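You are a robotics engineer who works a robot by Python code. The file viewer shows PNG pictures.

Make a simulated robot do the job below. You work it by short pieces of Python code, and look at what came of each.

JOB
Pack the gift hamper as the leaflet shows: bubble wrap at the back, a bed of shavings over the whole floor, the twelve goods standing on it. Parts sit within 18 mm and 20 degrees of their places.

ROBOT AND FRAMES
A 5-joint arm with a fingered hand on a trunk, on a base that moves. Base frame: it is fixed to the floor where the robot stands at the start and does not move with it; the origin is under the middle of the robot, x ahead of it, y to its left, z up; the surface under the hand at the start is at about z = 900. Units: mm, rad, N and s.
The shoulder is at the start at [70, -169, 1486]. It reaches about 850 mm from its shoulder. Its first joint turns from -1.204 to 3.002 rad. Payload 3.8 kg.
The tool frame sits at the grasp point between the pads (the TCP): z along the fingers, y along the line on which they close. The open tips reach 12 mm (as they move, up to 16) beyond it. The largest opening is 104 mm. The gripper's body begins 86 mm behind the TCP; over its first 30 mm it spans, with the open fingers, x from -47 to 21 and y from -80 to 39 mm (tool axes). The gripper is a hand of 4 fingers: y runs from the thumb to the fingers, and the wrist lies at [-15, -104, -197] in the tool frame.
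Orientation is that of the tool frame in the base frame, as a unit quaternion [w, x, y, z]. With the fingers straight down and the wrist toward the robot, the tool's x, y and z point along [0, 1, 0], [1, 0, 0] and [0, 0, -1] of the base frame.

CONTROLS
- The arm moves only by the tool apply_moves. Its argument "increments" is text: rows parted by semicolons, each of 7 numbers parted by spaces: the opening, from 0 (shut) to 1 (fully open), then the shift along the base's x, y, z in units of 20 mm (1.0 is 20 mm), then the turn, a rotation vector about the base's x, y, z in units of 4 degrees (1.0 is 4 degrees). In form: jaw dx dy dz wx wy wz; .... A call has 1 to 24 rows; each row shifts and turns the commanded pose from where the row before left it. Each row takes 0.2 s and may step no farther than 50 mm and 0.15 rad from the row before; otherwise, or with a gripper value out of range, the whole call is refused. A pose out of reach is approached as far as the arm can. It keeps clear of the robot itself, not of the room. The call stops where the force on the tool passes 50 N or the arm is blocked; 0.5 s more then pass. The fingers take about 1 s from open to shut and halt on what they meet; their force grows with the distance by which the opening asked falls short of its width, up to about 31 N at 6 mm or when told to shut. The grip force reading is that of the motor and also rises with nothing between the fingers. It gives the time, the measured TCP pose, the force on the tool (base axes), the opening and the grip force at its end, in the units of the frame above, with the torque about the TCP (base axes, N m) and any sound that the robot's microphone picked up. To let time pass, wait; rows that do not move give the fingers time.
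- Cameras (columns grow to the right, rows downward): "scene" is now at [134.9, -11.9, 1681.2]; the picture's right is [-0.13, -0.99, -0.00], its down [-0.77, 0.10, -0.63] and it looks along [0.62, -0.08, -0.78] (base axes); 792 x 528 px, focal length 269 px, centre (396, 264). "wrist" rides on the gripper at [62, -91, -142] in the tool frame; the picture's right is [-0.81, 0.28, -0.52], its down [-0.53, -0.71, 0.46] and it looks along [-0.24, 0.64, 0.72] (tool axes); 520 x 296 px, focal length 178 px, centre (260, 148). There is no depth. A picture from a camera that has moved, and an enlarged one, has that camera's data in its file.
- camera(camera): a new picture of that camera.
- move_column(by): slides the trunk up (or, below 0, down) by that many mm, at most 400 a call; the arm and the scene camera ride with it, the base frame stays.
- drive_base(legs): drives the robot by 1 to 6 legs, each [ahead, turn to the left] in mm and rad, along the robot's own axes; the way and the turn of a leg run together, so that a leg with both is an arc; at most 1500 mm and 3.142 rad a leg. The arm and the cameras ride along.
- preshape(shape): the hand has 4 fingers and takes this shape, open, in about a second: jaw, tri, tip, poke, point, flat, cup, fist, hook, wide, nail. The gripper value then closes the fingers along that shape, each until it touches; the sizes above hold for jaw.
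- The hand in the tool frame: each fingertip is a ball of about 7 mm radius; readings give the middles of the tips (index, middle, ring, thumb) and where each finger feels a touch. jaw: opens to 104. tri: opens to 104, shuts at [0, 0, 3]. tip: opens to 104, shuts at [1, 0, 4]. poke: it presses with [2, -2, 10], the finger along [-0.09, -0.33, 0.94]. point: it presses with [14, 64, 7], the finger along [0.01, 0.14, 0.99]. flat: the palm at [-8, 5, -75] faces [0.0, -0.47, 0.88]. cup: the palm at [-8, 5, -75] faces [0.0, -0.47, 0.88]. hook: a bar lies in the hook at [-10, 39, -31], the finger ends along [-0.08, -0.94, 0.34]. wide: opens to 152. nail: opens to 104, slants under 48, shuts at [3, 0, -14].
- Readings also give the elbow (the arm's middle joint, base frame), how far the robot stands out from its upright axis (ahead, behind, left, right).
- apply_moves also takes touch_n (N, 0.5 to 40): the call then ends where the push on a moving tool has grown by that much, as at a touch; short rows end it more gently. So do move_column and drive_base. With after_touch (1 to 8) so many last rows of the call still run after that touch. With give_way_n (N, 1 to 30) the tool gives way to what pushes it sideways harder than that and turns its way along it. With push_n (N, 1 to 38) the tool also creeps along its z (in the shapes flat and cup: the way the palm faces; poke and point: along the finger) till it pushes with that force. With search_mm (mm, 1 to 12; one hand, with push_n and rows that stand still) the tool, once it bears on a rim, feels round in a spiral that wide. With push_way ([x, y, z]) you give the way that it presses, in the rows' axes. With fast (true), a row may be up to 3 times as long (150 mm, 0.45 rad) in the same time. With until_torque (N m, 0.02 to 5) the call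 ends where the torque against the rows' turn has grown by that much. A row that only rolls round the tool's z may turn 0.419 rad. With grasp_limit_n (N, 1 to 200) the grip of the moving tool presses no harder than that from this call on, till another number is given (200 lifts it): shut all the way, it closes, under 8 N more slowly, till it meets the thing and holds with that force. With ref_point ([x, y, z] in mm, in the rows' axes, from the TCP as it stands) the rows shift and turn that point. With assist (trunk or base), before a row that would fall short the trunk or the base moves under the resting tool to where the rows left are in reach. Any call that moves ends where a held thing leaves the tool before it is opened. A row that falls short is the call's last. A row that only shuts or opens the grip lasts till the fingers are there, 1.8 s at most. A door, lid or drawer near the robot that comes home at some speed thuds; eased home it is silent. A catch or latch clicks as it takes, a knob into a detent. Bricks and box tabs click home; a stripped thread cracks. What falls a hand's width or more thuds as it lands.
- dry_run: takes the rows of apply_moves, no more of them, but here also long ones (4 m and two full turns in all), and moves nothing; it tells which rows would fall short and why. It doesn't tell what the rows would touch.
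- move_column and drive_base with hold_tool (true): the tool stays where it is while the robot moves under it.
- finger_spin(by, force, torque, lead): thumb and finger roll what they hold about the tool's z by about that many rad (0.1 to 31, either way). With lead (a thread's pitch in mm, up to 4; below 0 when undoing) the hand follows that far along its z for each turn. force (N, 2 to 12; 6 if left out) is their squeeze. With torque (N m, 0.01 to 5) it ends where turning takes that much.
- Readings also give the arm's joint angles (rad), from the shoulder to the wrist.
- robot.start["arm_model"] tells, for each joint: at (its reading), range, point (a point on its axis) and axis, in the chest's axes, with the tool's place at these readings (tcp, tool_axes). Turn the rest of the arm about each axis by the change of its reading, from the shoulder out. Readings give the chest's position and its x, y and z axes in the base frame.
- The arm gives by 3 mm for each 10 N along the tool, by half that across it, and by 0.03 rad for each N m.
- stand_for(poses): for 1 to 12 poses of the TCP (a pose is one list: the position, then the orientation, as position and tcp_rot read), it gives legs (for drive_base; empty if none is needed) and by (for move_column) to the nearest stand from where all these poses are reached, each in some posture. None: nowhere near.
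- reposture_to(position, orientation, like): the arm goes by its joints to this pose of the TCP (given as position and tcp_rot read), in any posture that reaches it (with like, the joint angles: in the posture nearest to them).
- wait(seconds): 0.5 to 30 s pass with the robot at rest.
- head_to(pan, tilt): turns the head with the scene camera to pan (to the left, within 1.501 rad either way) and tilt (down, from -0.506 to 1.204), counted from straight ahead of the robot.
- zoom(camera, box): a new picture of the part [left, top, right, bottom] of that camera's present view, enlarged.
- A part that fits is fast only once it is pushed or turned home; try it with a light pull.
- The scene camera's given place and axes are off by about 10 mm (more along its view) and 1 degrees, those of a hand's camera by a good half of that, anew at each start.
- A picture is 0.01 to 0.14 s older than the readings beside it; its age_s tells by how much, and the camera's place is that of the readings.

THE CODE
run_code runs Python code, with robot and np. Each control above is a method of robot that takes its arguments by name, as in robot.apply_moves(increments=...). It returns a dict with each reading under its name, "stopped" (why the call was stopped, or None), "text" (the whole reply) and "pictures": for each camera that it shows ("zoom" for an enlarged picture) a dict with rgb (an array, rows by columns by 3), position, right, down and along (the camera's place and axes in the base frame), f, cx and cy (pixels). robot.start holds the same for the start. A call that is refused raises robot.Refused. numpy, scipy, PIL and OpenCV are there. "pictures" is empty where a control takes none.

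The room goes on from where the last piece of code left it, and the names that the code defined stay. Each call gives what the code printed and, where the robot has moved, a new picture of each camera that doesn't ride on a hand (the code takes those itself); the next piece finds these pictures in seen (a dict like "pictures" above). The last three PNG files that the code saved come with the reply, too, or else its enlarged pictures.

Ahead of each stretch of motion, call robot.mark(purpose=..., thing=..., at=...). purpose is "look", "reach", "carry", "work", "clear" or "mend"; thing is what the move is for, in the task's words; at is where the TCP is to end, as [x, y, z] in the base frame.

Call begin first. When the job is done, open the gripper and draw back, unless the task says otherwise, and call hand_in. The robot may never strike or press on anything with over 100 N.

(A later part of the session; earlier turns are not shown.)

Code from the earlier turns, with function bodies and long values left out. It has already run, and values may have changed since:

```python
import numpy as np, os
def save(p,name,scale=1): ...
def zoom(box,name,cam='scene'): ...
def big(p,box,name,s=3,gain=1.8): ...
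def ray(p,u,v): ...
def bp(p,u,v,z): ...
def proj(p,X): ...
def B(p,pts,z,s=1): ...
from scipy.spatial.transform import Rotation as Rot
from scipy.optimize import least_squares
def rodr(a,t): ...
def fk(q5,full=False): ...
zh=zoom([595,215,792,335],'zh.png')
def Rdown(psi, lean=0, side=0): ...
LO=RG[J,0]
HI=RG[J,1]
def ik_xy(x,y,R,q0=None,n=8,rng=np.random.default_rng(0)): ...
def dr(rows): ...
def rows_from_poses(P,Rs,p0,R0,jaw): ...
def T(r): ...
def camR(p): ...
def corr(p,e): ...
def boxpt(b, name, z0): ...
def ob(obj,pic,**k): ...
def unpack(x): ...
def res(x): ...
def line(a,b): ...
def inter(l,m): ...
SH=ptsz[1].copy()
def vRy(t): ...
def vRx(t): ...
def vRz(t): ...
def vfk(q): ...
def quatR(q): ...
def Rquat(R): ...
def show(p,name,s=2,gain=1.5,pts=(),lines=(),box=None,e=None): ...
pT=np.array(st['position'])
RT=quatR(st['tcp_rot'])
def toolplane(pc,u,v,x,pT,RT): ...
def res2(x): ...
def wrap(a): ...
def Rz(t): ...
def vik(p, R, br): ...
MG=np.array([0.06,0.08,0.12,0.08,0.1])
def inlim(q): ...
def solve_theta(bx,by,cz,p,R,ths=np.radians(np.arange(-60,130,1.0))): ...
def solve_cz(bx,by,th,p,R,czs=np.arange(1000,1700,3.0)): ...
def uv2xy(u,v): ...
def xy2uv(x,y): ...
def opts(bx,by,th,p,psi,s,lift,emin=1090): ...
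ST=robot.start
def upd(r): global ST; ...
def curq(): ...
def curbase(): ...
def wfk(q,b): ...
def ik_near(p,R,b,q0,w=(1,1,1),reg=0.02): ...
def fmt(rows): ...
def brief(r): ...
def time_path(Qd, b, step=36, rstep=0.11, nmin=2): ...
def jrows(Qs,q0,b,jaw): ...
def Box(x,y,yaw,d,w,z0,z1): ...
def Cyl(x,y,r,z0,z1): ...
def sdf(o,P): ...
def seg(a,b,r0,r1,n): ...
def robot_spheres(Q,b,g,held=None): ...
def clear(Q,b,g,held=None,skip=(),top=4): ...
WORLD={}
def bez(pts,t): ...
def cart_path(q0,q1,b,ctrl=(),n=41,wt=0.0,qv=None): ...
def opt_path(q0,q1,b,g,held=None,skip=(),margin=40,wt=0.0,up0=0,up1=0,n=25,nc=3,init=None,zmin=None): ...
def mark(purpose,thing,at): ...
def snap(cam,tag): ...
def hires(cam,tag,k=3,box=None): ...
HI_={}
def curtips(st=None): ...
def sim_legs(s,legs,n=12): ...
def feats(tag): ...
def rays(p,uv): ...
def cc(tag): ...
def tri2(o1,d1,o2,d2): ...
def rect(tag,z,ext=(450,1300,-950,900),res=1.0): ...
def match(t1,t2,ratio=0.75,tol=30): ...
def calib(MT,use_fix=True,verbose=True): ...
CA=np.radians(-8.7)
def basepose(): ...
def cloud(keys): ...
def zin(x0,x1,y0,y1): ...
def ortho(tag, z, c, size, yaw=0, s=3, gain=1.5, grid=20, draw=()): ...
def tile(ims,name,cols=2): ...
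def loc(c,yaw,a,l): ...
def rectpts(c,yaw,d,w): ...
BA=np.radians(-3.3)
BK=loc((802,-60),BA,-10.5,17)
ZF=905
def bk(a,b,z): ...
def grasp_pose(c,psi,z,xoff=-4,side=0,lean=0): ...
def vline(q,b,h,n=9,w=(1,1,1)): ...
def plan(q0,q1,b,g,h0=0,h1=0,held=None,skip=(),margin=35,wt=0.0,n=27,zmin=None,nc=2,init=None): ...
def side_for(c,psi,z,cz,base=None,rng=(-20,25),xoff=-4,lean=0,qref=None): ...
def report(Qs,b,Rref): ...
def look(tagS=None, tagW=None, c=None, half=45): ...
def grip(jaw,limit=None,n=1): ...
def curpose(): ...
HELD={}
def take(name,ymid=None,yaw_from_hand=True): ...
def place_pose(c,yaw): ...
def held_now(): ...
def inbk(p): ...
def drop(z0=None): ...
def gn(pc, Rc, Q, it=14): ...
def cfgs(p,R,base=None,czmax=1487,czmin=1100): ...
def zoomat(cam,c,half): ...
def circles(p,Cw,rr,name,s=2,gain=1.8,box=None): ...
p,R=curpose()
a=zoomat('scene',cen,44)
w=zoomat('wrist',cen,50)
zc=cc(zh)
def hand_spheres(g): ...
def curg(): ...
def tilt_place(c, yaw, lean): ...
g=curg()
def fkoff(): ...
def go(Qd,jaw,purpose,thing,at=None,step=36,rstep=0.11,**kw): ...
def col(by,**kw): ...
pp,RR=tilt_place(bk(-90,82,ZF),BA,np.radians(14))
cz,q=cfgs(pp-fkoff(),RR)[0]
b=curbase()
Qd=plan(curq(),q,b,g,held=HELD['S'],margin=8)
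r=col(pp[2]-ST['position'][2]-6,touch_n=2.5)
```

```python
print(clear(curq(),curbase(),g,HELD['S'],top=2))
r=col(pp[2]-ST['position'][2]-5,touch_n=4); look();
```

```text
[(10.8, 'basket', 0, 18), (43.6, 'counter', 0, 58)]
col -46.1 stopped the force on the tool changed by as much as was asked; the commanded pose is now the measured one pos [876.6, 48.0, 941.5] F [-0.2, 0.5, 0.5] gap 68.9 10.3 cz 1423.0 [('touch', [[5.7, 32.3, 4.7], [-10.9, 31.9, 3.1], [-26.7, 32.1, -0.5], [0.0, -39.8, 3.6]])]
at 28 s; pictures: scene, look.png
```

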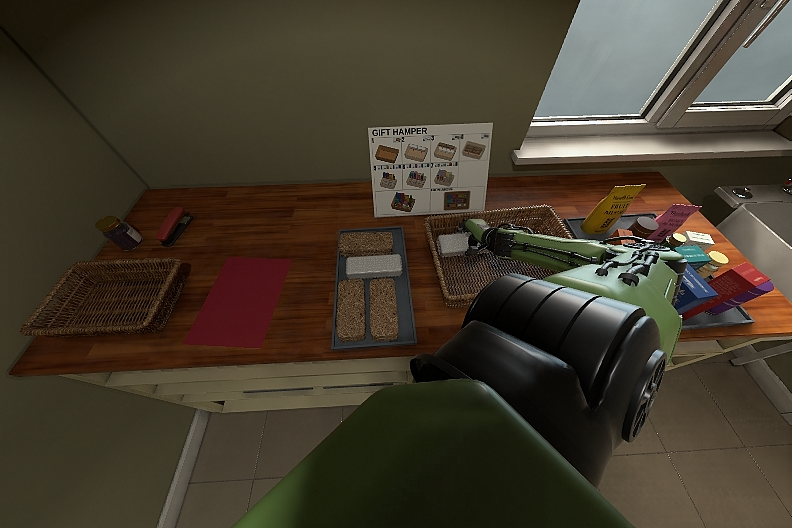

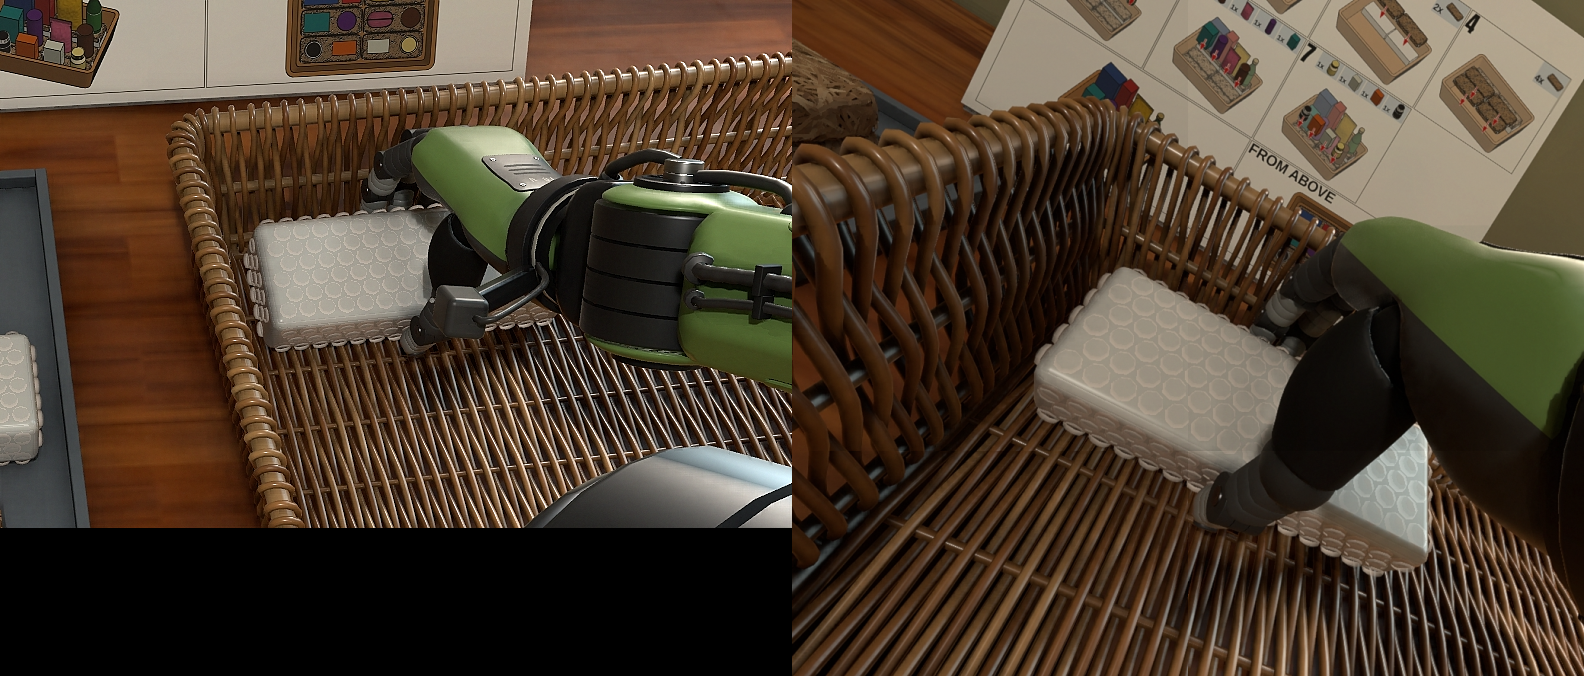

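```python
def fp(o): return rectpts((o['x'],o['y']),o['yaw'],o['d'],o['w']) if o['t']!='c' else [loc((o['x'],o['y']),a,o['r'],0) for a in np.linspace(0,2*np.pi,33)]
HI_['t']=zoomat('scene',[850,350,940],44)
tile([ortho('t',z,(850,350),(260,240),CA,s=3.2,draw=[fp(WORLD[k]) for k in ks]) for z,ks in ((940,['bw2']),(947,['A1','B1','C1']))],'a.png')
for lean in (0,8,12):
  for s in (0,4,7,10):
    o=WORLD['bw2']; p1,R1=grasp_pose((o['x'],o['y']),o['yaw'],930,-15,np.radians(s),np.radians(lean)); p2,R2=grasp_pose(bk(89,82,0),BA,932,-15,np.radians(s),np.radians(lean))
    print(lean,s,[(round(c),q.round(2).tolist()) for c,q in cfgs(p1,R1,czmax=1600)],[(round(c),q.round(2).tolist()) for c,q in cfgs(p2,R2,czmax=1600)])
```

```text
0 0 [] [(1348, [-1.0, 1.54, 0.99, 0.24, 2.03])]
0 4 [(1329, [0.17, 0.36, 1.9, -1.52, 0.72])] [(1341, [-0.97, 1.52, 0.93, 0.34, 2.04])]
0 7 [(1394, [0.1, 0.33, 1.74, -1.27, 0.77])] [(1333, [-0.94, 1.51, 0.89, 0.42, 2.06])]
0 10 [(1458, [0.07, 0.3, 1.55, -1.02, 0.79])] [(1325, [-0.92, 1.5, 0.85, 0.5, 2.07])]
8 0 [] [(1370, [-0.78, 1.35, 1.0, 0.15, 1.78])]
8 4 [(1169, [0.4, 0.42, 2.19, -1.91, 0.65])] [(1364, [-0.77, 1.35, 0.94, 0.26, 1.81])]
8 7 [(1251, [0.19, 0.42, 2.11, -1.61, 0.76])] [(1358, [-0.75, 1.34, 0.9, 0.34, 1.83])]
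8 10 [(1305, [0.08, 0.41, 2.02, -1.39, 0.83])] [(1350, [-0.74, 1.34, 0.85, 0.43, 1.86])]
12 0 [] [(1389, [-0.65, 1.23, 0.95, 0.16, 1.61])]
12 4 [] [(1381, [-0.64, 1.24, 0.9, 0.26, 1.66])]
12 7 [(1182, [0.3, 0.44, 2.22, -1.77, 0.72])] [(1374, [-0.64, 1.25, 0.86, 0.34, 1.7])]
12 10 [(1242, [0.14, 0.45, 2.16, -1.53, 0.82])] [(1365, [-0.64, 1.25, 0.82, 0.43, 1.73])]
at 28 s; pictures: a.png
```

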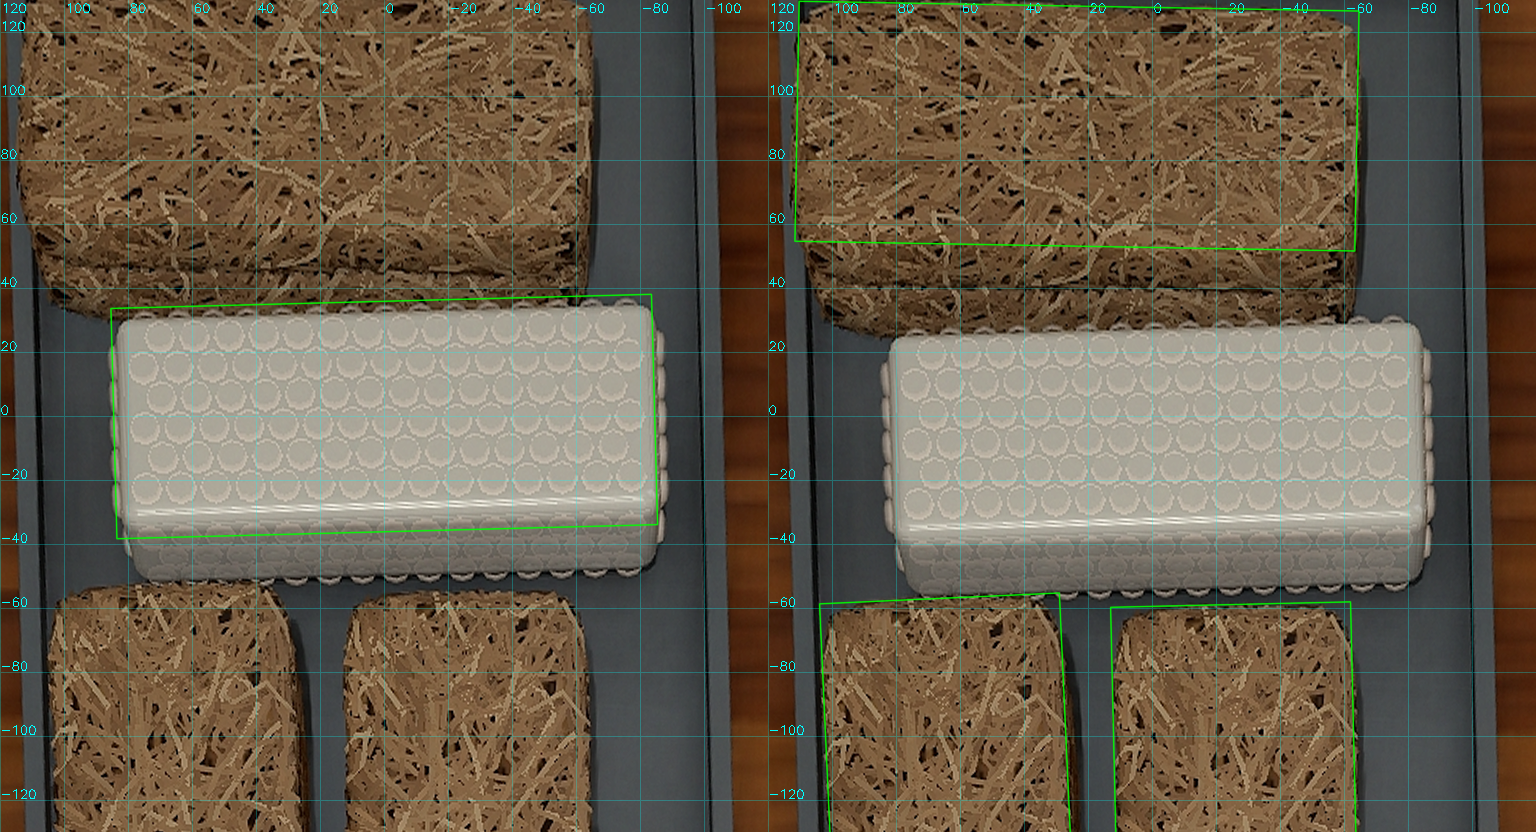

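```python
def nudge(dp,jaw,n=1,hold=0,**kw):
    # a small shift along poses that the arm can take
    b=curbase(); q=curq(); p,R,_,_=wfk(q,b); Qs=[]
    for f in np.linspace(0,1,n+1)[1:]: Qs.append(ik_near(p+f*np.array(dp),R,b,Qs[-1] if Qs else q))
    Qs+= [Qs[-1]]*hold
    r=upd(robot.apply_moves(increments=fmt(jrows(np.array(Qs),q,b,jaw)),**kw))
    print('nudge stopped',r['stopped'],'moved',np.array(r['position'])-p-fkoff(),'rot',np.degrees(Rot.from_matrix(curpose()[1]@R.T).as_rotvec()),'F',r['force'],'gap',r['finger_gap'],r['fingertips'],[(k,r[k]) for k in r if k in('touch','sound','sounds')]); return r
FW=np.r_[loc((0,0),BA,1,0),0]; LF=np.r_[loc((0,0),BA,0,1),0]
mark('clear','bubble wrap',np.array(ST['position'])-3*FW)
drop(ZF)
r=nudge(-3*FW,0.74,1,2); look();
```

```text
set bw1 [-90.72  82.24] 913.7932985596575 -0.16382775279134093 tilt 14.18292855803623
nudge stopped None moved [-2.13  0.16 -0.46] rot [0.11 0.26 0.21] F [-1.3, -0.2, 0.3] gap 74.9 [[5.5, 43.1, 4.2], [-11.3, 40.9, 4.1], [-28.6, 42.3, -0.2], [-0.2, -46.8, 3.1]] [('touch', [None, [-12.3, 60.5, -6.2], None, None])]
at 29 s; pictures: scene, look.png
```

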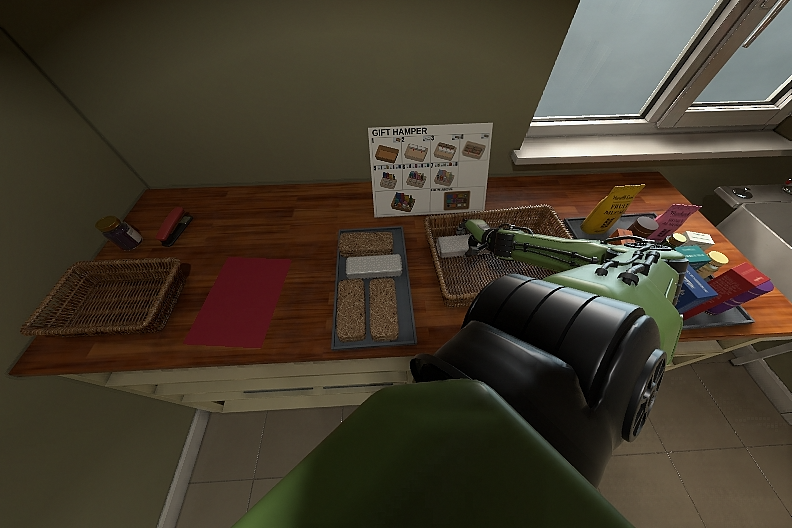

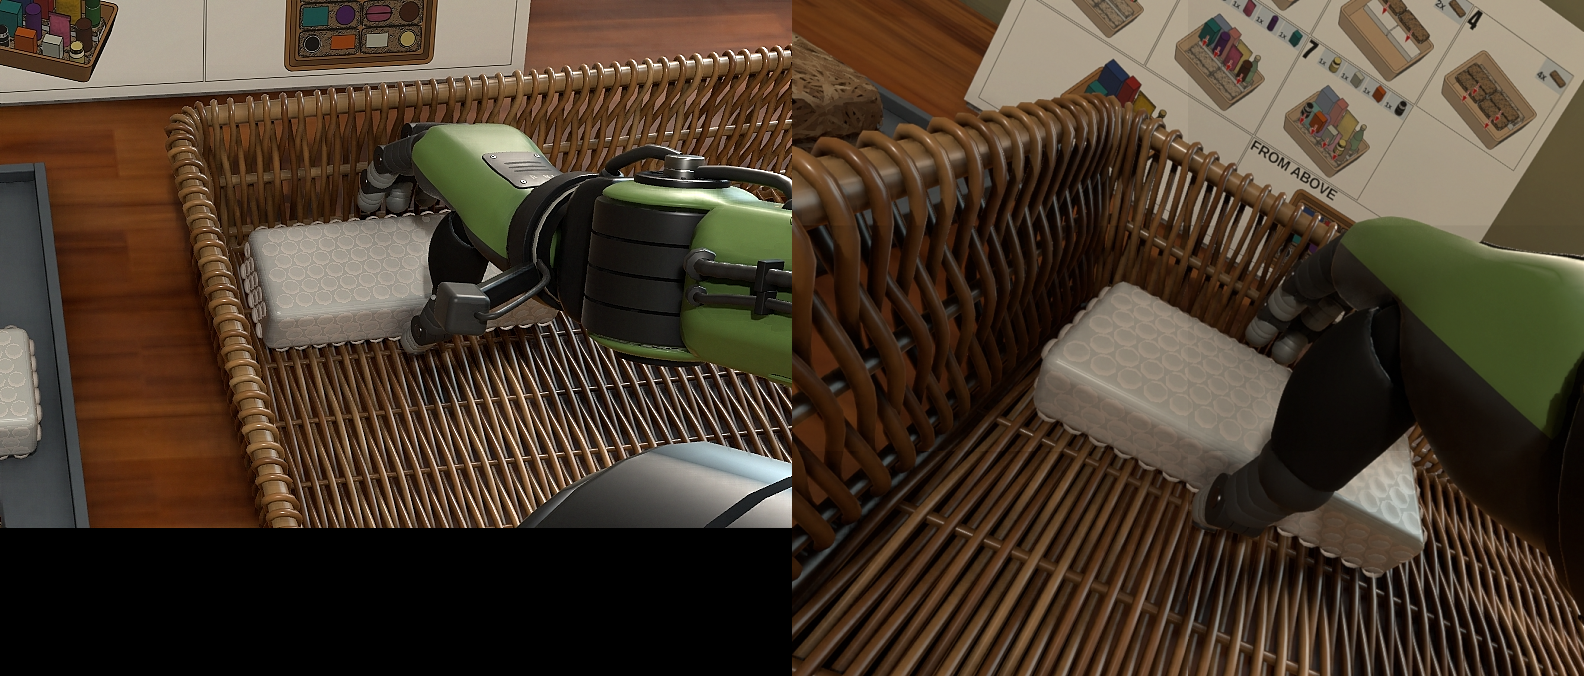

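```python
o=WORLD['bw2']; c=loc((850,350),CA,0.5,-1); o.update(x=c[0],y=c[1],d=70,w=170)
def side_for(c,psi,z,cz,xoff=0,lean=0,rng=(-15,26),base=None):
    ss=np.radians(np.arange(rng[0],rng[1],2.)); L=[]
    for s in ss: L.append(cfgs(*grasp_pose(c,psi,z,xoff,s,lean),base=base,czmax=1700,czmin=900))
    out=[]
    for i in range(len(ss)-1):
        for c0,q0 in L[i]:
            for c1,q1 in L[i+1]:
                if np.abs(q0-q1).max()<0.4 and (c0-cz)*(c1-cz)<=0:
                    f=(cz-c0)/(c1-c0); s=ss[i]+f*(ss[i+1]-ss[i]); p,R=grasp_pose(c,psi,z,xoff,s,lean)
                    bb=basepose() if base is None else base
                    out.append((s,ik_near(p,R,np.array([bb[0],bb[1],cz,bb[2]]),q0+f*(q1-q0))))
    return out
b=curbase(); sl=side_for((o['x'],o['y']),o['yaw'],934,b[2],xoff=1); print(sl); sG,qG=sl[0]
qA=vline(qG,b,95)[-1]; g=curg()
Qd=plan(curq(),qA,b,g,h0=30,margin=30); print(clear(Qd[5:],b,g,top=4)); report(time_path(Qd,b),b,wfk(qG,b)[1]); print(clear(qA,b,104,top=3))
```

```text
[(np.float64(0.10389915622984564), array([ 0.06,  0.35,  1.69, -1.19,  0.77]))]
[(4.5, 'basket', 0, 18), (8.4, 'bw1', 0, 33), (37.3, 'counter', 0, 33), (71.1, 'C1', 83, 33)]
[[ 874.    49.   956.9    1.   -12.2    4.1 1304.2]
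 [ 872.7   52.6  976.4   -0.1   -9.3    4.2 1346.9]
 [ 859.5   76.3  983.    -5.3   -8.     7.2 1365.8]
 [ 849.4   95.4  989.9  -10.8   -9.     9.5 1362.2]
 [ 846.5  110.  1003.1  -15.9  -10.9   10.  1347.6]
 [ 851.8  122.6 1021.9  -19.6  -13.2    7.8 1321.5]
 [ 865.1  138.4 1041.8  -20.1  -15.2    2.3 1280.8]
 [ 877.8  161.5 1051.2  -16.7  -15.8   -2.9 1240. ]
 [ 883.2  196.1 1051.3  -12.1  -15.1   -5.6 1202.7]
 [ 879.4  231.5 1047.4   -8.7  -13.6   -5.3 1175.3]
 [ 870.2  265.9 1042.9   -6.5  -11.5   -3.6 1153.2]
 [ 858.9  299.6 1038.1   -5.    -8.6   -1.6 1134.5]
 [ 850.5  333.8 1032.1   -3.3   -4.1   -0.9 1120.2]
 [ 850.2  348.  1029.    -2.3   -1.5   -1.6 1117. ]]
[(69.6, 'C1', 0, 33), (71.6, 'A1', 0, 21), (75.4, 'B1', 0, 33)]
at 29 s; pictures: none, as the robot has not moved
```

```python
import inspect
def plan(q0,q1,b,g,h0=0,h1=0,held=None,skip=(),margin=30,wt=0.0,n=27,nc=2,init=None,wp=1.0):
    L0=vline(q0,b,h0) if h0 else q0[None]; L1=(vline(q1,b,h1) if h1 else q1[None])[::-1]
    a,e=L0[-1],L1[0]; t=np.linspace(0,1,n)
    t0=(L0[-1]-L0[-2])/(h0/8) if h0 else None; t1=(L1[0]-L1[1])/(h1/8) if h1 else None
    u0=wfk(q0,b)[1].T@[0,0,1.];u1=wfk(q1,b)[1].T@[0,0,1.]; U=u0[None]*(1-t[:,None])+u1[None]*t[:,None]
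    lin=np.linspace(a,e,n); C_,r_=robot_spheres(lin,b,g,held)
    obs=[o for k,o in WORLD.items() if k not in skip and (sdf(o,C_)-r_).min()<200] or [WORLD['counter']]
    H=hand_spheres(g); H=H if held is None else np.concatenate([H,held]); rad=np.r_[H[:,3],np.linspace(67,62,3),np.linspace(62,50,6)]
    S=Rz(b[3])@SH+b[:3]; ta=np.linspace(0.5,1,3)[None,:,None]; tb=np.linspace(0,1,6)[None,:,None]
    def dist(P,R,E,W):
        C=np.concatenate([P[:,None]+H[:,:3]@np.swapaxes(R,1,2),S*(1-ta)+E[:,None]*ta,E[:,None]*(1-tb)+W[:,None]*tb],1)
        return np.stack([(sdf(o,C)-rad).min(1) for o in obs],1)
    d0=dist(*wfk(a[None],b))[0];d1=dist(*wfk(e[None],b))[0]
    need=np.minimum(margin,np.minimum(d0[None]+t[:,None]*120,d1[None]+(1-t[:,None])*120)-1)
    L=np.linspace(a,e,nc+4)
    def ctrl(x):
        c=x[:5*(nc+2)].reshape(-1,5).copy()
        if h0: c[0]=a+t0*np.exp(x[-2])*12
        if h1: c[-1]=e+t1*np.exp(x[-1])*12
        return [a,*c,e]
    def f(x):
        Q=bez(ctrl(x),t); P,R,E,W=wfk(Q,b); dP=np.diff(P,axis=0)
        r=[dP.ravel()/30*wp,np.diff(Q,axis=0).ravel()*5,np.diff(P,2,axis=0).ravel()/4*wp,np.diff(P,3,axis=0).ravel()/2*wp,np.maximum(need-dist(P,R,E,W),0).ravel()/3,
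           np.maximum(LO+MG*0.6-Q,0).ravel()*60,np.maximum(Q-HI+MG*0.6,0).ravel()*60,wt*np.einsum('nij,nj->ni',R,U)[:,:2].ravel(),x[-2:]*0.5,(x[:-2]-L[1:-1].ravel())*0.01]
        return np.concatenate(r)
    s=least_squares(f,np.r_[(L[1:-1] if init is None else init).ravel(),0,0],max_nfev=40)
    return np.concatenate([L0[:-1],bez(ctrl(s.x),np.linspace(0,1,81)),L1[1:]])
def prof(Qd,b,g,held=None,Rref=None,step=36,skip=()):
    Qs=time_path(Qd,b,step); P,R,E,_=wfk(Qs,b); Rref=R[-1] if Rref is None else Rref; Qp=np.r_[Qd[:1],Qs]
    for i in range(len(Qs)):
        c=clear(np.linspace(Qp[i],Qp[i+1],5)[1:],b,g,held,skip=skip,top=1)[0]
        print(P[i].round(0),np.degrees(Rot.from_matrix(R[i]@Rref.T).as_rotvec()).round(0),'elb',round(E[i,2]),c[0],c[1],c[3])
Qd=plan(curq(),qA,b,g,h0=30,margin=28,nc=3); prof(Qd,b,g)
```

```text
[874.  49. 957.] [  3. -11.   6.] elb 1304 -1.2 bw1 21
[872.  51. 973.] [ 1. -8.  6.] elb 1341 5.1 basket 18
[865.  59. 978.] [-5. -7.  9.] elb 1354 9.9 basket 18
[858.  68. 984.] [-10.  -7.  12.] elb 1363 17.7 basket 18
[852.  79. 992.] [-16.  -7.  15.] elb 1370 25.7 basket 18
[ 846.   95. 1006.] [-21.  -7.  18.] elb 1373 36.0 basket 18
[ 842.  122. 1027.] [-25.  -9.  20.] elb 1363 27.9 basket 10
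[ 842.  154. 1043.] [-23. -12.  20.] elb 1330 28.2 basket 10
[ 843.  186. 1052.] [-19. -14.  16.] elb 1281 26.2 basket 33
[ 844.  215. 1055.] [-14. -15.  12.] elb 1234 30.5 basket 33
[ 845.  243. 1054.] [-10. -14.   8.] elb 1192 48.0 basket 33
[ 846.  270. 1050.] [ -6. -11.   4.] elb 1159 73.3 basket 33
[ 848.  299. 1043.] [-3. -7.  0.] elb 1135 79.5 C1 33
[ 849.  333. 1033.] [-1. -2. -1.] elb 1121 74.3 C1 33
[ 850.  348. 1029.] [ 0.  0. -0.] elb 1117 71.1 C1 33
at 29 s; pictures: none, as the robot has not moved
```

```python
go(Qd,0.74,'reach','bubble wrap',wfk(qG,b)[0])
r=upd(robot.preshape(shape='tip')); print(r['text']); z,w=look()
HI_['t']=zoomat('scene',bk(-60,80,940),44)
tile([ortho('t',942,bk(0,50,0),(220,460),BA,s=3,draw=[fp(WORLD['bw1']),rectpts(BK,BA,250,378)]),ortho('t',995,bk(0,50,0),(220,460),BA,s=3,draw=[rectpts(BK,BA,312,440),rectpts(BK,BA,282,410)])],'a.png',1)
```

```text
go 15 rows; stopped None pos [ 850.3  346.8 1027.9] err [ 0.09 -1.18 -1.09] rot err [-0.21 -0.13  0.15] F [0.5, 0.0, -0.3] gap 76.6 0.1 cz 1423.4 []
time_s: 34.0
position: [849.9, 346.4, 1028.0]
tcp_rot: [-0.008, 0.757, 0.652, 0.036]
force: [0.3, -0.9, 0.3]
torque: [-0.01, 0.01, -0.05]
finger_gap: 90.3
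finger_force: 0.0
shape: tip
fingertips: [[0.6, 58.4, 2.1], [-9.6, -4.3, -46.4], [-24.6, -7.6, -51.6], [0.0, -59.0, 0.8]]
joint angles: [0.129, 0.401, 0.0, 1.937, 0.0, -1.51, 0.766]
elbow: [525.6, 176.0, 1118.0]
trunk travel left (down, up): [-876.0, 64.0]
robot x, y, heading: [251.1, 367.1, 0.534]
stands out: [564.0, 272.0, 309.0, 380.0]
chest position: [249.0, 365.1, 1423.4]
chest axes: [[0.861, 0.5086, 0.0], [-0.5086, 0.861, 0.0002], [0.0001, -0.0002, 1.0]]
head pan, tilt: [-0.721, 0.948]
at 35 s; pictures: scene, look.png, a.png
```

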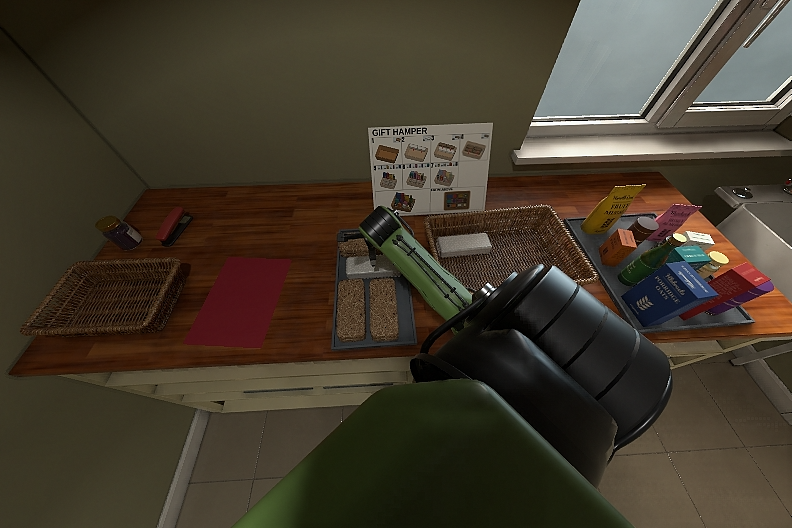

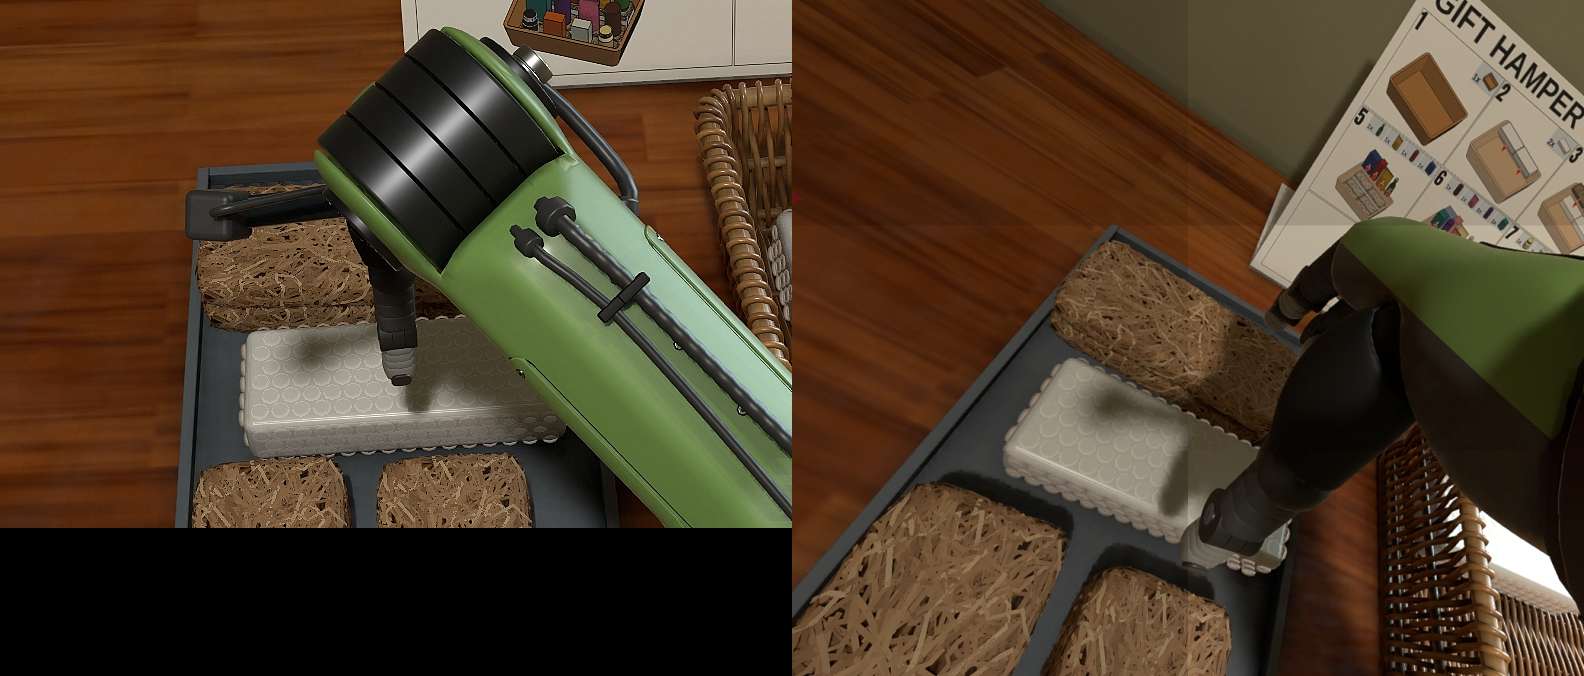

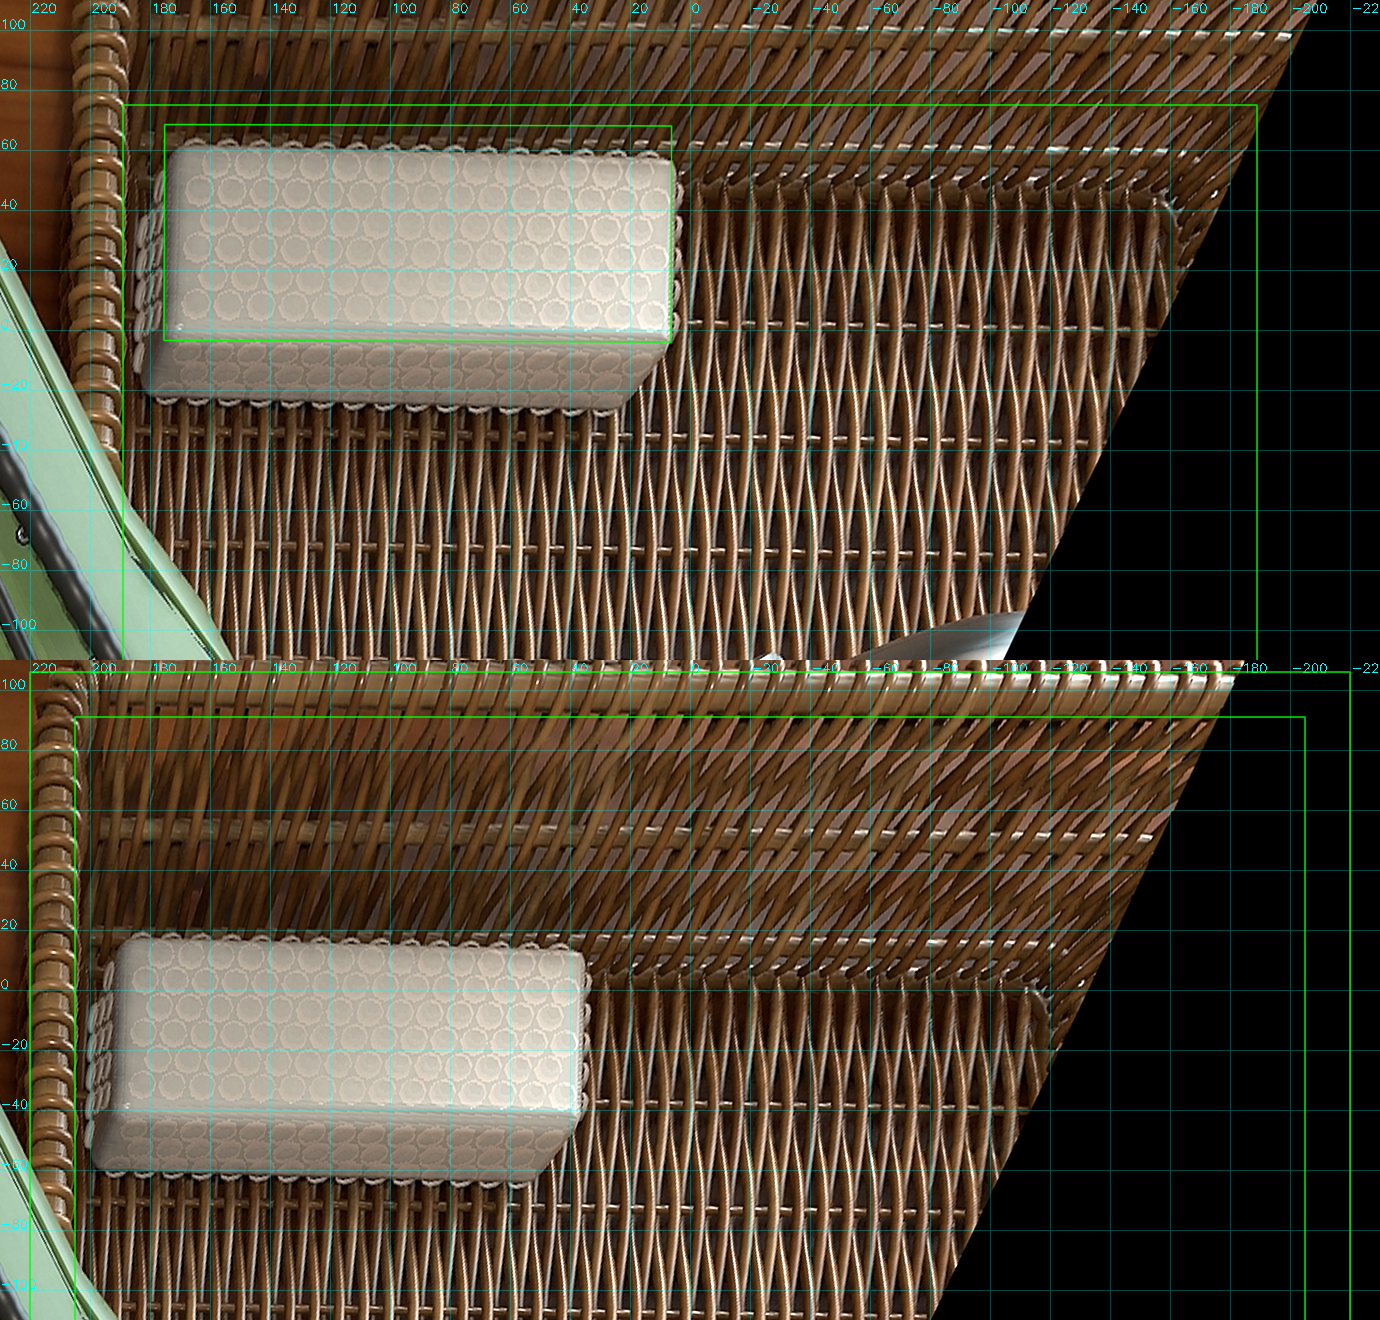

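```python
c=bk(-90,79,0); WORLD['bw1'].update(x=c[0],y=c[1],yaw=BA-0.02,d=70)
hand_jaw=hand_spheres
def hand_tip(g):
    yf,yt=(g/2+7,g/2+7) if np.ndim(g)==0 else g
    S=[]; I=lambda y,v: np.interp(y,[7,37,59],v)
    pip=np.array([4,I(yf,(36,45,45.5)),-35]); dip=np.array([2,I(yf,(16,39,54)),-13]); tip=np.array([1,yf,3.])
    S+=[seg([6,27,-74],pip,11,9,5),seg(pip,dip,9,8,3),seg(dip,tip,8,7,3)]
    for x,dz in ((-11,0),(-27,-5)):
        S+=[seg([x,31,-74],[x,30,-24+dz],11,9,5),seg([x,22,-24+dz],[x,3,-27+dz],9,8,3),seg([x,0,-33+dz],[x,-5,-46+dz],8,7,3)]
    tj=np.array([0,-52+(59-yt)*0.6,-18]); tm=np.array([0,-39+(59-yt)*0.3,-47])
    S+=[seg([0,-yt,2.0],tj,7.5,10,4),seg(tj,tm,10,12,4),seg(tm,[0,-27,-71],15,18,3)]
    for x in (2,-26): S.append(seg([x,15,-82],[x*0.7-4,-40,-115],20,24,4))
    S+=[seg([-14,-50,-125],[-15,-104,-197],36,48,4),seg([62,-93,-146],[66,-104,-160],22,24,2)]
    return np.concatenate(S)
hand_spheres=hand_tip
def curg(): t=np.array(ST['fingertips']); return (float(t[0,1]),float(-t[3,1]))
o=WORLD['bw2']; b=curbase()
pG,RG_=grasp_pose(loc((o['x'],o['y']),o['yaw'],-1.2,0),o['yaw'],933,0.5,sG); qG=ik_near(pG-fkoff(),RG_,b,qG)
Qd=plan(curq(),qG,b,78,h1=45); prof(Qd,b,78,Rref=RG_,step=24); print(clear(qG,b,78,top=5))
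go(Qd,0.76,'reach','bubble wrap',pG,step=24); print(ST['fingertips']); look();
```

```text
[ 849.  348. 1013.] [-2. -2. -1.] elb 1115 55.5 C1 33
[848. 349. 989.] [-1. -1. -1.] elb 1112 33.4 C1 33
[848. 349. 966.] [-1. -0. -0.] elb 1110 11.4 A1 10
[848. 349. 943.] [-0. -0. -0.] elb 1108 1.3 A1 10
[848. 349. 933.] [0. 0. 0.] elb 1107 0.8 bw2 9
[(0.8, 'bw2', 0, 9), (1.3, 'A1', 0, 7), (2.7, 'A2', 0, 10), (3.7, 'C1', 0, 35), (5.5, 'C2', 0, 33)]
go 5 rows; stopped None pos [849.6 349.5 932.3] err [ 1.61  0.82 -0.31] rot err [ 0.26  0.1  -0.44] F [0.0, -0.7, 0.4] gap 81.9 0.0 cz 1423.4 []
[[0.4, 46.3, 4.4], [-9.2, -4.2, -46.2], [-25.1, -7.5, -54.9], [0.3, -47.3, 2.7]]
at 39 s; pictures: scene, look.png
```

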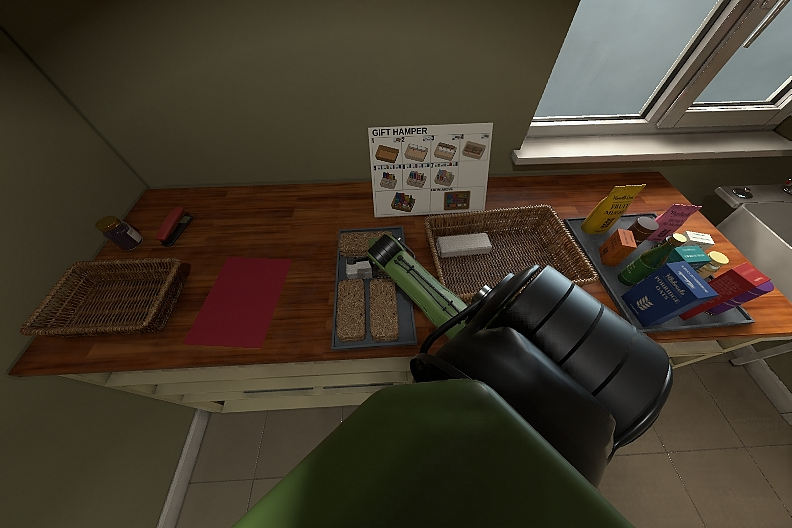

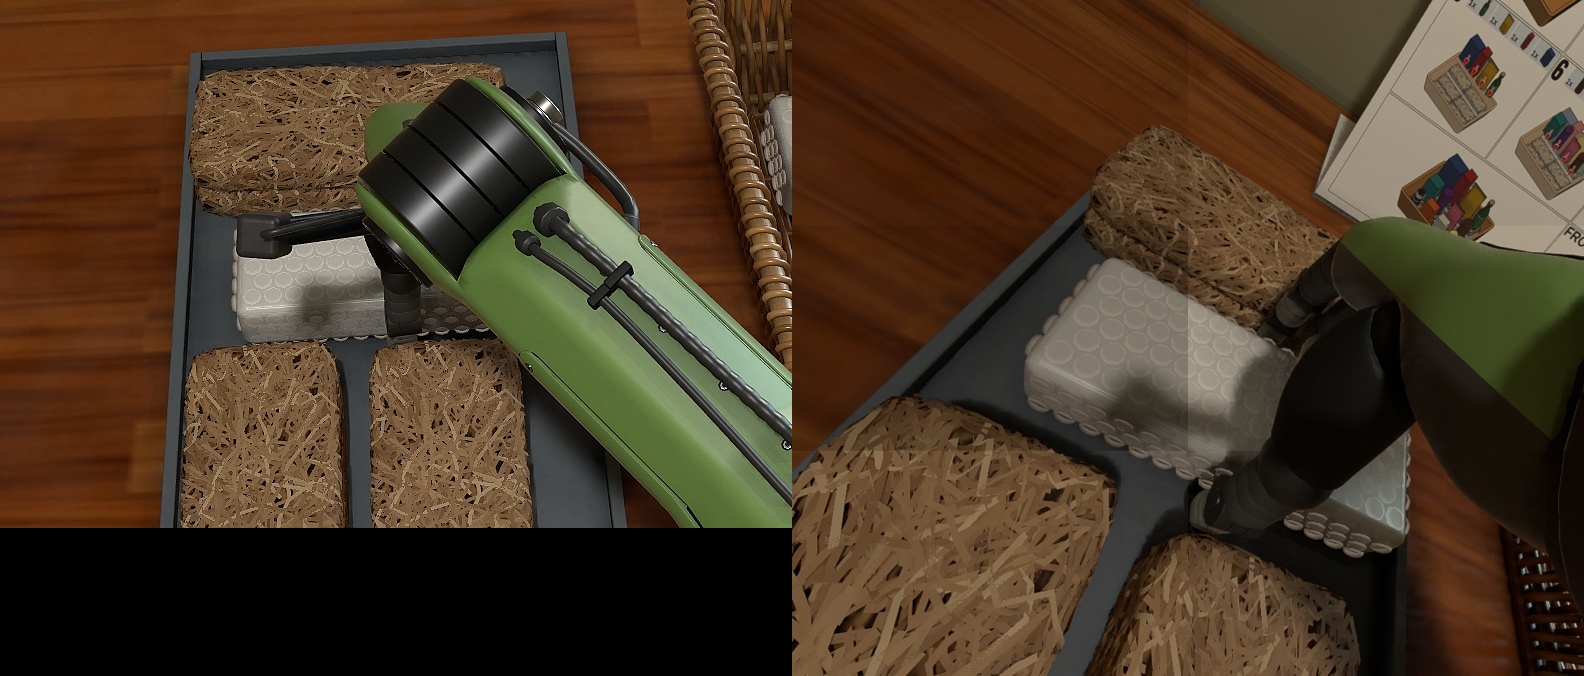

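```python
r=grip(0,10)
def ymid():
    t=ST.get('touch'); return (t[0][1]+t[3][1])/2
take('bw2',ymid()); g=curg(); b=curbase()
for lean in (0,4,8):
    pp,RR=tilt_place(bk(88,80,ZF),BA,np.radians(lean)); sl=cfgs(pp,RR)
    for cz,q in sl:
        bP=curbase(); bP[2]=cz
        print(lean,round(cz),q,pp,clear(q,bP,g,HELD['S'],top=3,skip=('counter',)),clear(q,bP,(g[0]+4,g[1]+4),top=1))
```

```text
{'stopped': None, 'time_s': 40.0, 'position': [849.9, 349.8, 932.3], 'tcp_rot': [-0.038, 0.751, 0.658, 0.04], 'force': [-0.6, -0.5, 0.1], 'finger_gap': 70.0, 'finger_force': 10.5, 'joint angles': [0.065, 0.347, 0.0, 1.686, 0.0, -1.196, 0.778], 'robot x, y, heading': [251.1, 367.1, 0.534], 'chest position': [249.1, 365.1, 1423.4]}
   mean force : [0.23, -0.1, -0.07]
   touch : [[0.0, 36.2, 3.9], None, None, [-0.7, -35.7, 2.1]]
   joints allow a turn about the tool's z of : [0.0, 0.0]
[[-0.2, 40.6, 3.6], [-9.2, -3.8, -48.0], [-25.1, -7.9, -57.2], [0.0, -42.3, 2.7]]
held bw2 bottom centre in tool [-4.02  0.38 29.03]
0 1330 [-0.95  1.51  0.85  0.46  2.05] [ 867.09 -134.07  934.3 ] [(1.8, 'basket', 0, 4), (7.8, 'bw1', 0, 83), (108.8, 'leaflet', 0, 4)] [(-1.9, 'basket', 0, 10)]
4 1347 [-0.86  1.43  0.87  0.4   1.94] [ 864.97 -133.95  936.65] [(5.0, 'basket', 0, 10), (7.8, 'bw1', 0, 69), (113.4, 'leaflet', 0, 4)] [(1.0, 'basket', 0, 10)]
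8 1366 [-0.76  1.33  0.87  0.37  1.82] [ 862.69 -133.82  938.85] [(7.8, 'bw1', 0, 69), (8.2, 'basket', 0, 10), (118.5, 'leaflet', 0, 4)] [(4.3, 'basket', 0, 10)]
at 40 s; pictures: scene
```

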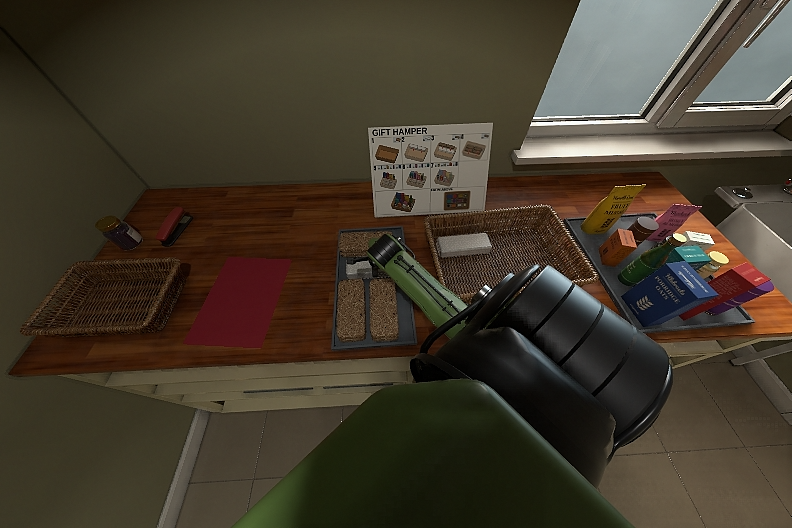

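```python
pp,RR=tilt_place(bk(88,81,ZF),BA,np.radians(6)); cz,qP=cfgs(pp-fkoff(),RR)[0]
Qd=plan(curq(),qP,b,g,h0=45,held=HELD['S'],wt=1.0,margin=25,nc=3); prof(Qd,b,g,HELD['S'])
```

```text
[849. 349. 956.] [-0.  6. -5.] elb 1109 5.0 A1 7
[847. 353. 991.] [-1.  4. -4.] elb 1111 13.2 A1 10
[ 848.  355. 1010.] [ 1. -1. -1.] elb 1112 25.2 B1 63
[ 854.  352. 1019.] [ 4. -6. -1.] elb 1117 39.9 B1 62
[ 861.  347. 1026.] [  9. -10.  -2.] elb 1124 45.0 A1 64
[ 866.  343. 1032.] [ 14. -13.  -2.] elb 1133 42.4 A1 70
[ 870.  340. 1036.] [ 20. -15.  -3.] elb 1143 37.3 A1 70
[ 872.  335. 1040.] [ 26. -16.  -3.] elb 1154 32.6 A1 70
[ 872.  331. 1043.] [ 33. -16.  -3.] elb 1165 28.4 A1 70
[ 872.  325. 1045.] [ 39. -15.  -3.] elb 1177 25.2 A1 70
[ 870.  317. 1046.] [ 45. -14.  -3.] elb 1189 23.5 A1 70
[ 867.  308. 1048.] [ 51. -11.  -3.] elb 1201 23.3 A1 70
[ 865.  296. 1049.] [56. -8. -4.] elb 1213 22.6 A1 64
[ 862.  281. 1050.] [61. -4. -4.] elb 1224 22.8 A1 64
[ 860.  264. 1051.] [66. -0. -5.] elb 1236 26.7 A1 64
[ 858.  242. 1053.] [70.  4. -7.] elb 1247 26.6 basket 48
[ 856.  216. 1056.] [74.  9. -8.] elb 1258 12.3 basket 78
[ 856.  184. 1059.] [ 78.  14. -11.] elb 1269 -8.3 basket 78
[ 856.  148. 1064.] [ 80.  17. -14.] elb 1278 -7.7 basket 58
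[ 856.  113. 1068.] [ 81.  20. -16.] elb 1285 1.8 basket 65
[ 855.   78. 1072.] [ 81.  20. -19.] elb 1290 31.0 bw1 64
[ 854.   42. 1074.] [ 80.  19. -21.] elb 1294 34.3 bw1 64
[ 853.    7. 1073.] [ 76.  16. -22.] elb 1297 34.3 bw1 64
[ 851.  -21. 1068.] [ 71.  12. -22.] elb 1299 30.1 bw1 64
[ 851.  -42. 1063.] [ 66.   9. -22.] elb 1302 27.8 bw1 64
[ 851.  -58. 1057.] [ 60.   6. -21.] elb 1304 33.5 bw1 64
[ 851.  -71. 1051.] [ 54.   3. -20.] elb 1307 47.8 bw1 70
[ 852.  -83. 1045.] [ 49.   2. -18.] elb 1310 48.1 basket 66
[ 853.  -93. 1039.] [ 43.   0. -16.] elb 1313 44.3 basket 67
[ 855. -102. 1033.] [ 37.  -1. -15.] elb 1318 39.3 basket 67
[ 856. -109. 1028.] [ 31.  -2. -13.] elb 1322 35.1 basket 67
[ 858. -116. 1024.] [ 25.  -2. -10.] elb 1327 31.6 basket 67
[ 859. -121. 1019.] [20. -2. -8.] elb 1333 27.9 basket 68
[ 861. -126. 1015.] [14. -2. -6.] elb 1339 24.9 basket 69
[ 863. -129. 1011.] [ 8. -1. -3.] elb 1346 21.5 basket 10
[ 863. -132. 1007.] [ 3. -1. -1.] elb 1354 18.8 basket 10
[ 864. -135. 1005.] [-0. -0.  0.] elb 1358 17.9 basket 10
at 40 s; pictures: none, as the robot has not moved
```

```python
from scipy.spatial.transform import Slerp
def arc_init(q0,q1,b,h0,h1,ztop,nc):
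    a=vline(q0,b,h0)[-1] if h0 else q0; e=vline(q1,b,h1)[-1] if h1 else q1
    p0,R0,_,_=wfk(a,b);p1,R1,_,_=wfk(e,b); sl=Slerp([0,1],Rot.from_matrix([R0,R1])); t=np.linspace(0,1,15); Q=[a]
    zt=max(ztop,p0[2],p1[2])
    for f in t[1:-1]:
        p=p0+(p1-p0)*(f*f*(3-2*f)*0.5+f*0.5); k=min(1,np.sin(np.pi*f)*1.5); p[2]=p[2]*(1-k)+zt*k
        ql=a+(e-a)*f; Q.append(ik_near(p,sl(f).as_matrix(),b,ql,w=(1,1,0.5),reg=3.0))
    Q=np.array(Q+[e]); N=nc+4; Bm=np.stack([bez(list(np.eye(N)),t)],0)[0]
    A=Bm[:,1:-1]; rhs=Q-Bm[:,:1]*a-Bm[:,-1:]*e; L=np.linspace(a,e,N)[1:-1]
    return np.linalg.solve(A.T@A+0.002*np.eye(N-2),A.T@rhs+0.002*L)
def planA(q0,q1,b,g,ztop,h0=0,h1=0,nc=3,**kw): return plan(q0,q1,b,g,h0=h0,h1=h1,nc=nc,init=arc_init(q0,q1,b,h0,h1,ztop,nc),**kw)
Qd=planA(curq(),qP,b,g,1075,h0=60,held=HELD['S'],wt=2.0,margin=22); prof(Qd,b,g,HELD['S'])
```

```text
[849. 349. 956.] [-0.  6. -5.] elb 1109 5.0 A1 7
[849. 349. 991.] [-1.  5. -5.] elb 1112 12.3 A1 10
[ 850.  344. 1008.] [-0.  0. -3.] elb 1115 26.4 A1 65
[ 854.  334. 1017.] [ 0. -5. -0.] elb 1122 39.0 A1 65
[ 860.  323. 1026.] [  1. -10.   3.] elb 1133 48.6 B1 63
[ 864.  312. 1034.] [  0. -15.   7.] elb 1148 50.6 basket 58
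[ 869.  301. 1041.] [ -0. -19.  12.] elb 1168 39.0 basket 58
[ 872.  290. 1046.] [ -1. -22.  17.] elb 1192 30.1 basket 58
[ 875.  278. 1050.] [ -1. -24.  23.] elb 1220 24.3 basket 58
[ 877.  266. 1053.] [ -1. -25.  29.] elb 1250 21.9 basket 58
[ 878.  252. 1054.] [ -2. -25.  35.] elb 1282 21.8 basket 58
[ 878.  236. 1055.] [ -1. -23.  41.] elb 1314 23.9 basket 59
[ 877.  218. 1057.] [ -1. -21.  46.] elb 1346 22.3 basket 59
[ 875.  197. 1058.] [ -0. -17.  51.] elb 1375 20.3 basket 60
[ 872.  173. 1061.] [  1. -12.  55.] elb 1398 19.6 basket 61
[ 868.  146. 1064.] [ 3. -6. 57.] elb 1415 22.0 basket 62
[ 862.  117. 1066.] [ 5. -0. 56.] elb 1423 30.8 basket 63
[ 856.   87. 1067.] [ 8.  5. 52.] elb 1424 28.3 basket 64
[ 851.   58. 1065.] [ 9.  8. 47.] elb 1419 23.1 basket 64
[ 847.   30. 1061.] [10.  9. 42.] elb 1413 20.9 basket 64
[ 846.    4. 1055.] [11. 10. 36.] elb 1405 20.4 basket 64
[ 846.  -21. 1049.] [11.  9. 29.] elb 1397 20.8 basket 64
[ 848.  -44. 1041.] [10.  8. 24.] elb 1390 22.0 basket 64
[ 850.  -66. 1033.] [ 9.  6. 18.] elb 1382 23.1 basket 64
[ 854.  -87. 1025.] [ 7.  5. 12.] elb 1374 23.0 basket 64
[ 858. -107. 1016.] [5. 3. 7.] elb 1367 22.8 basket 64
[ 862. -126. 1009.] [2. 1. 2.] elb 1361 20.7 basket 10
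[ 864. -135. 1005.] [-0. -0.  0.] elb 1358 17.9 basket 10
at 40 s; pictures: none, as the robot has not moved
```

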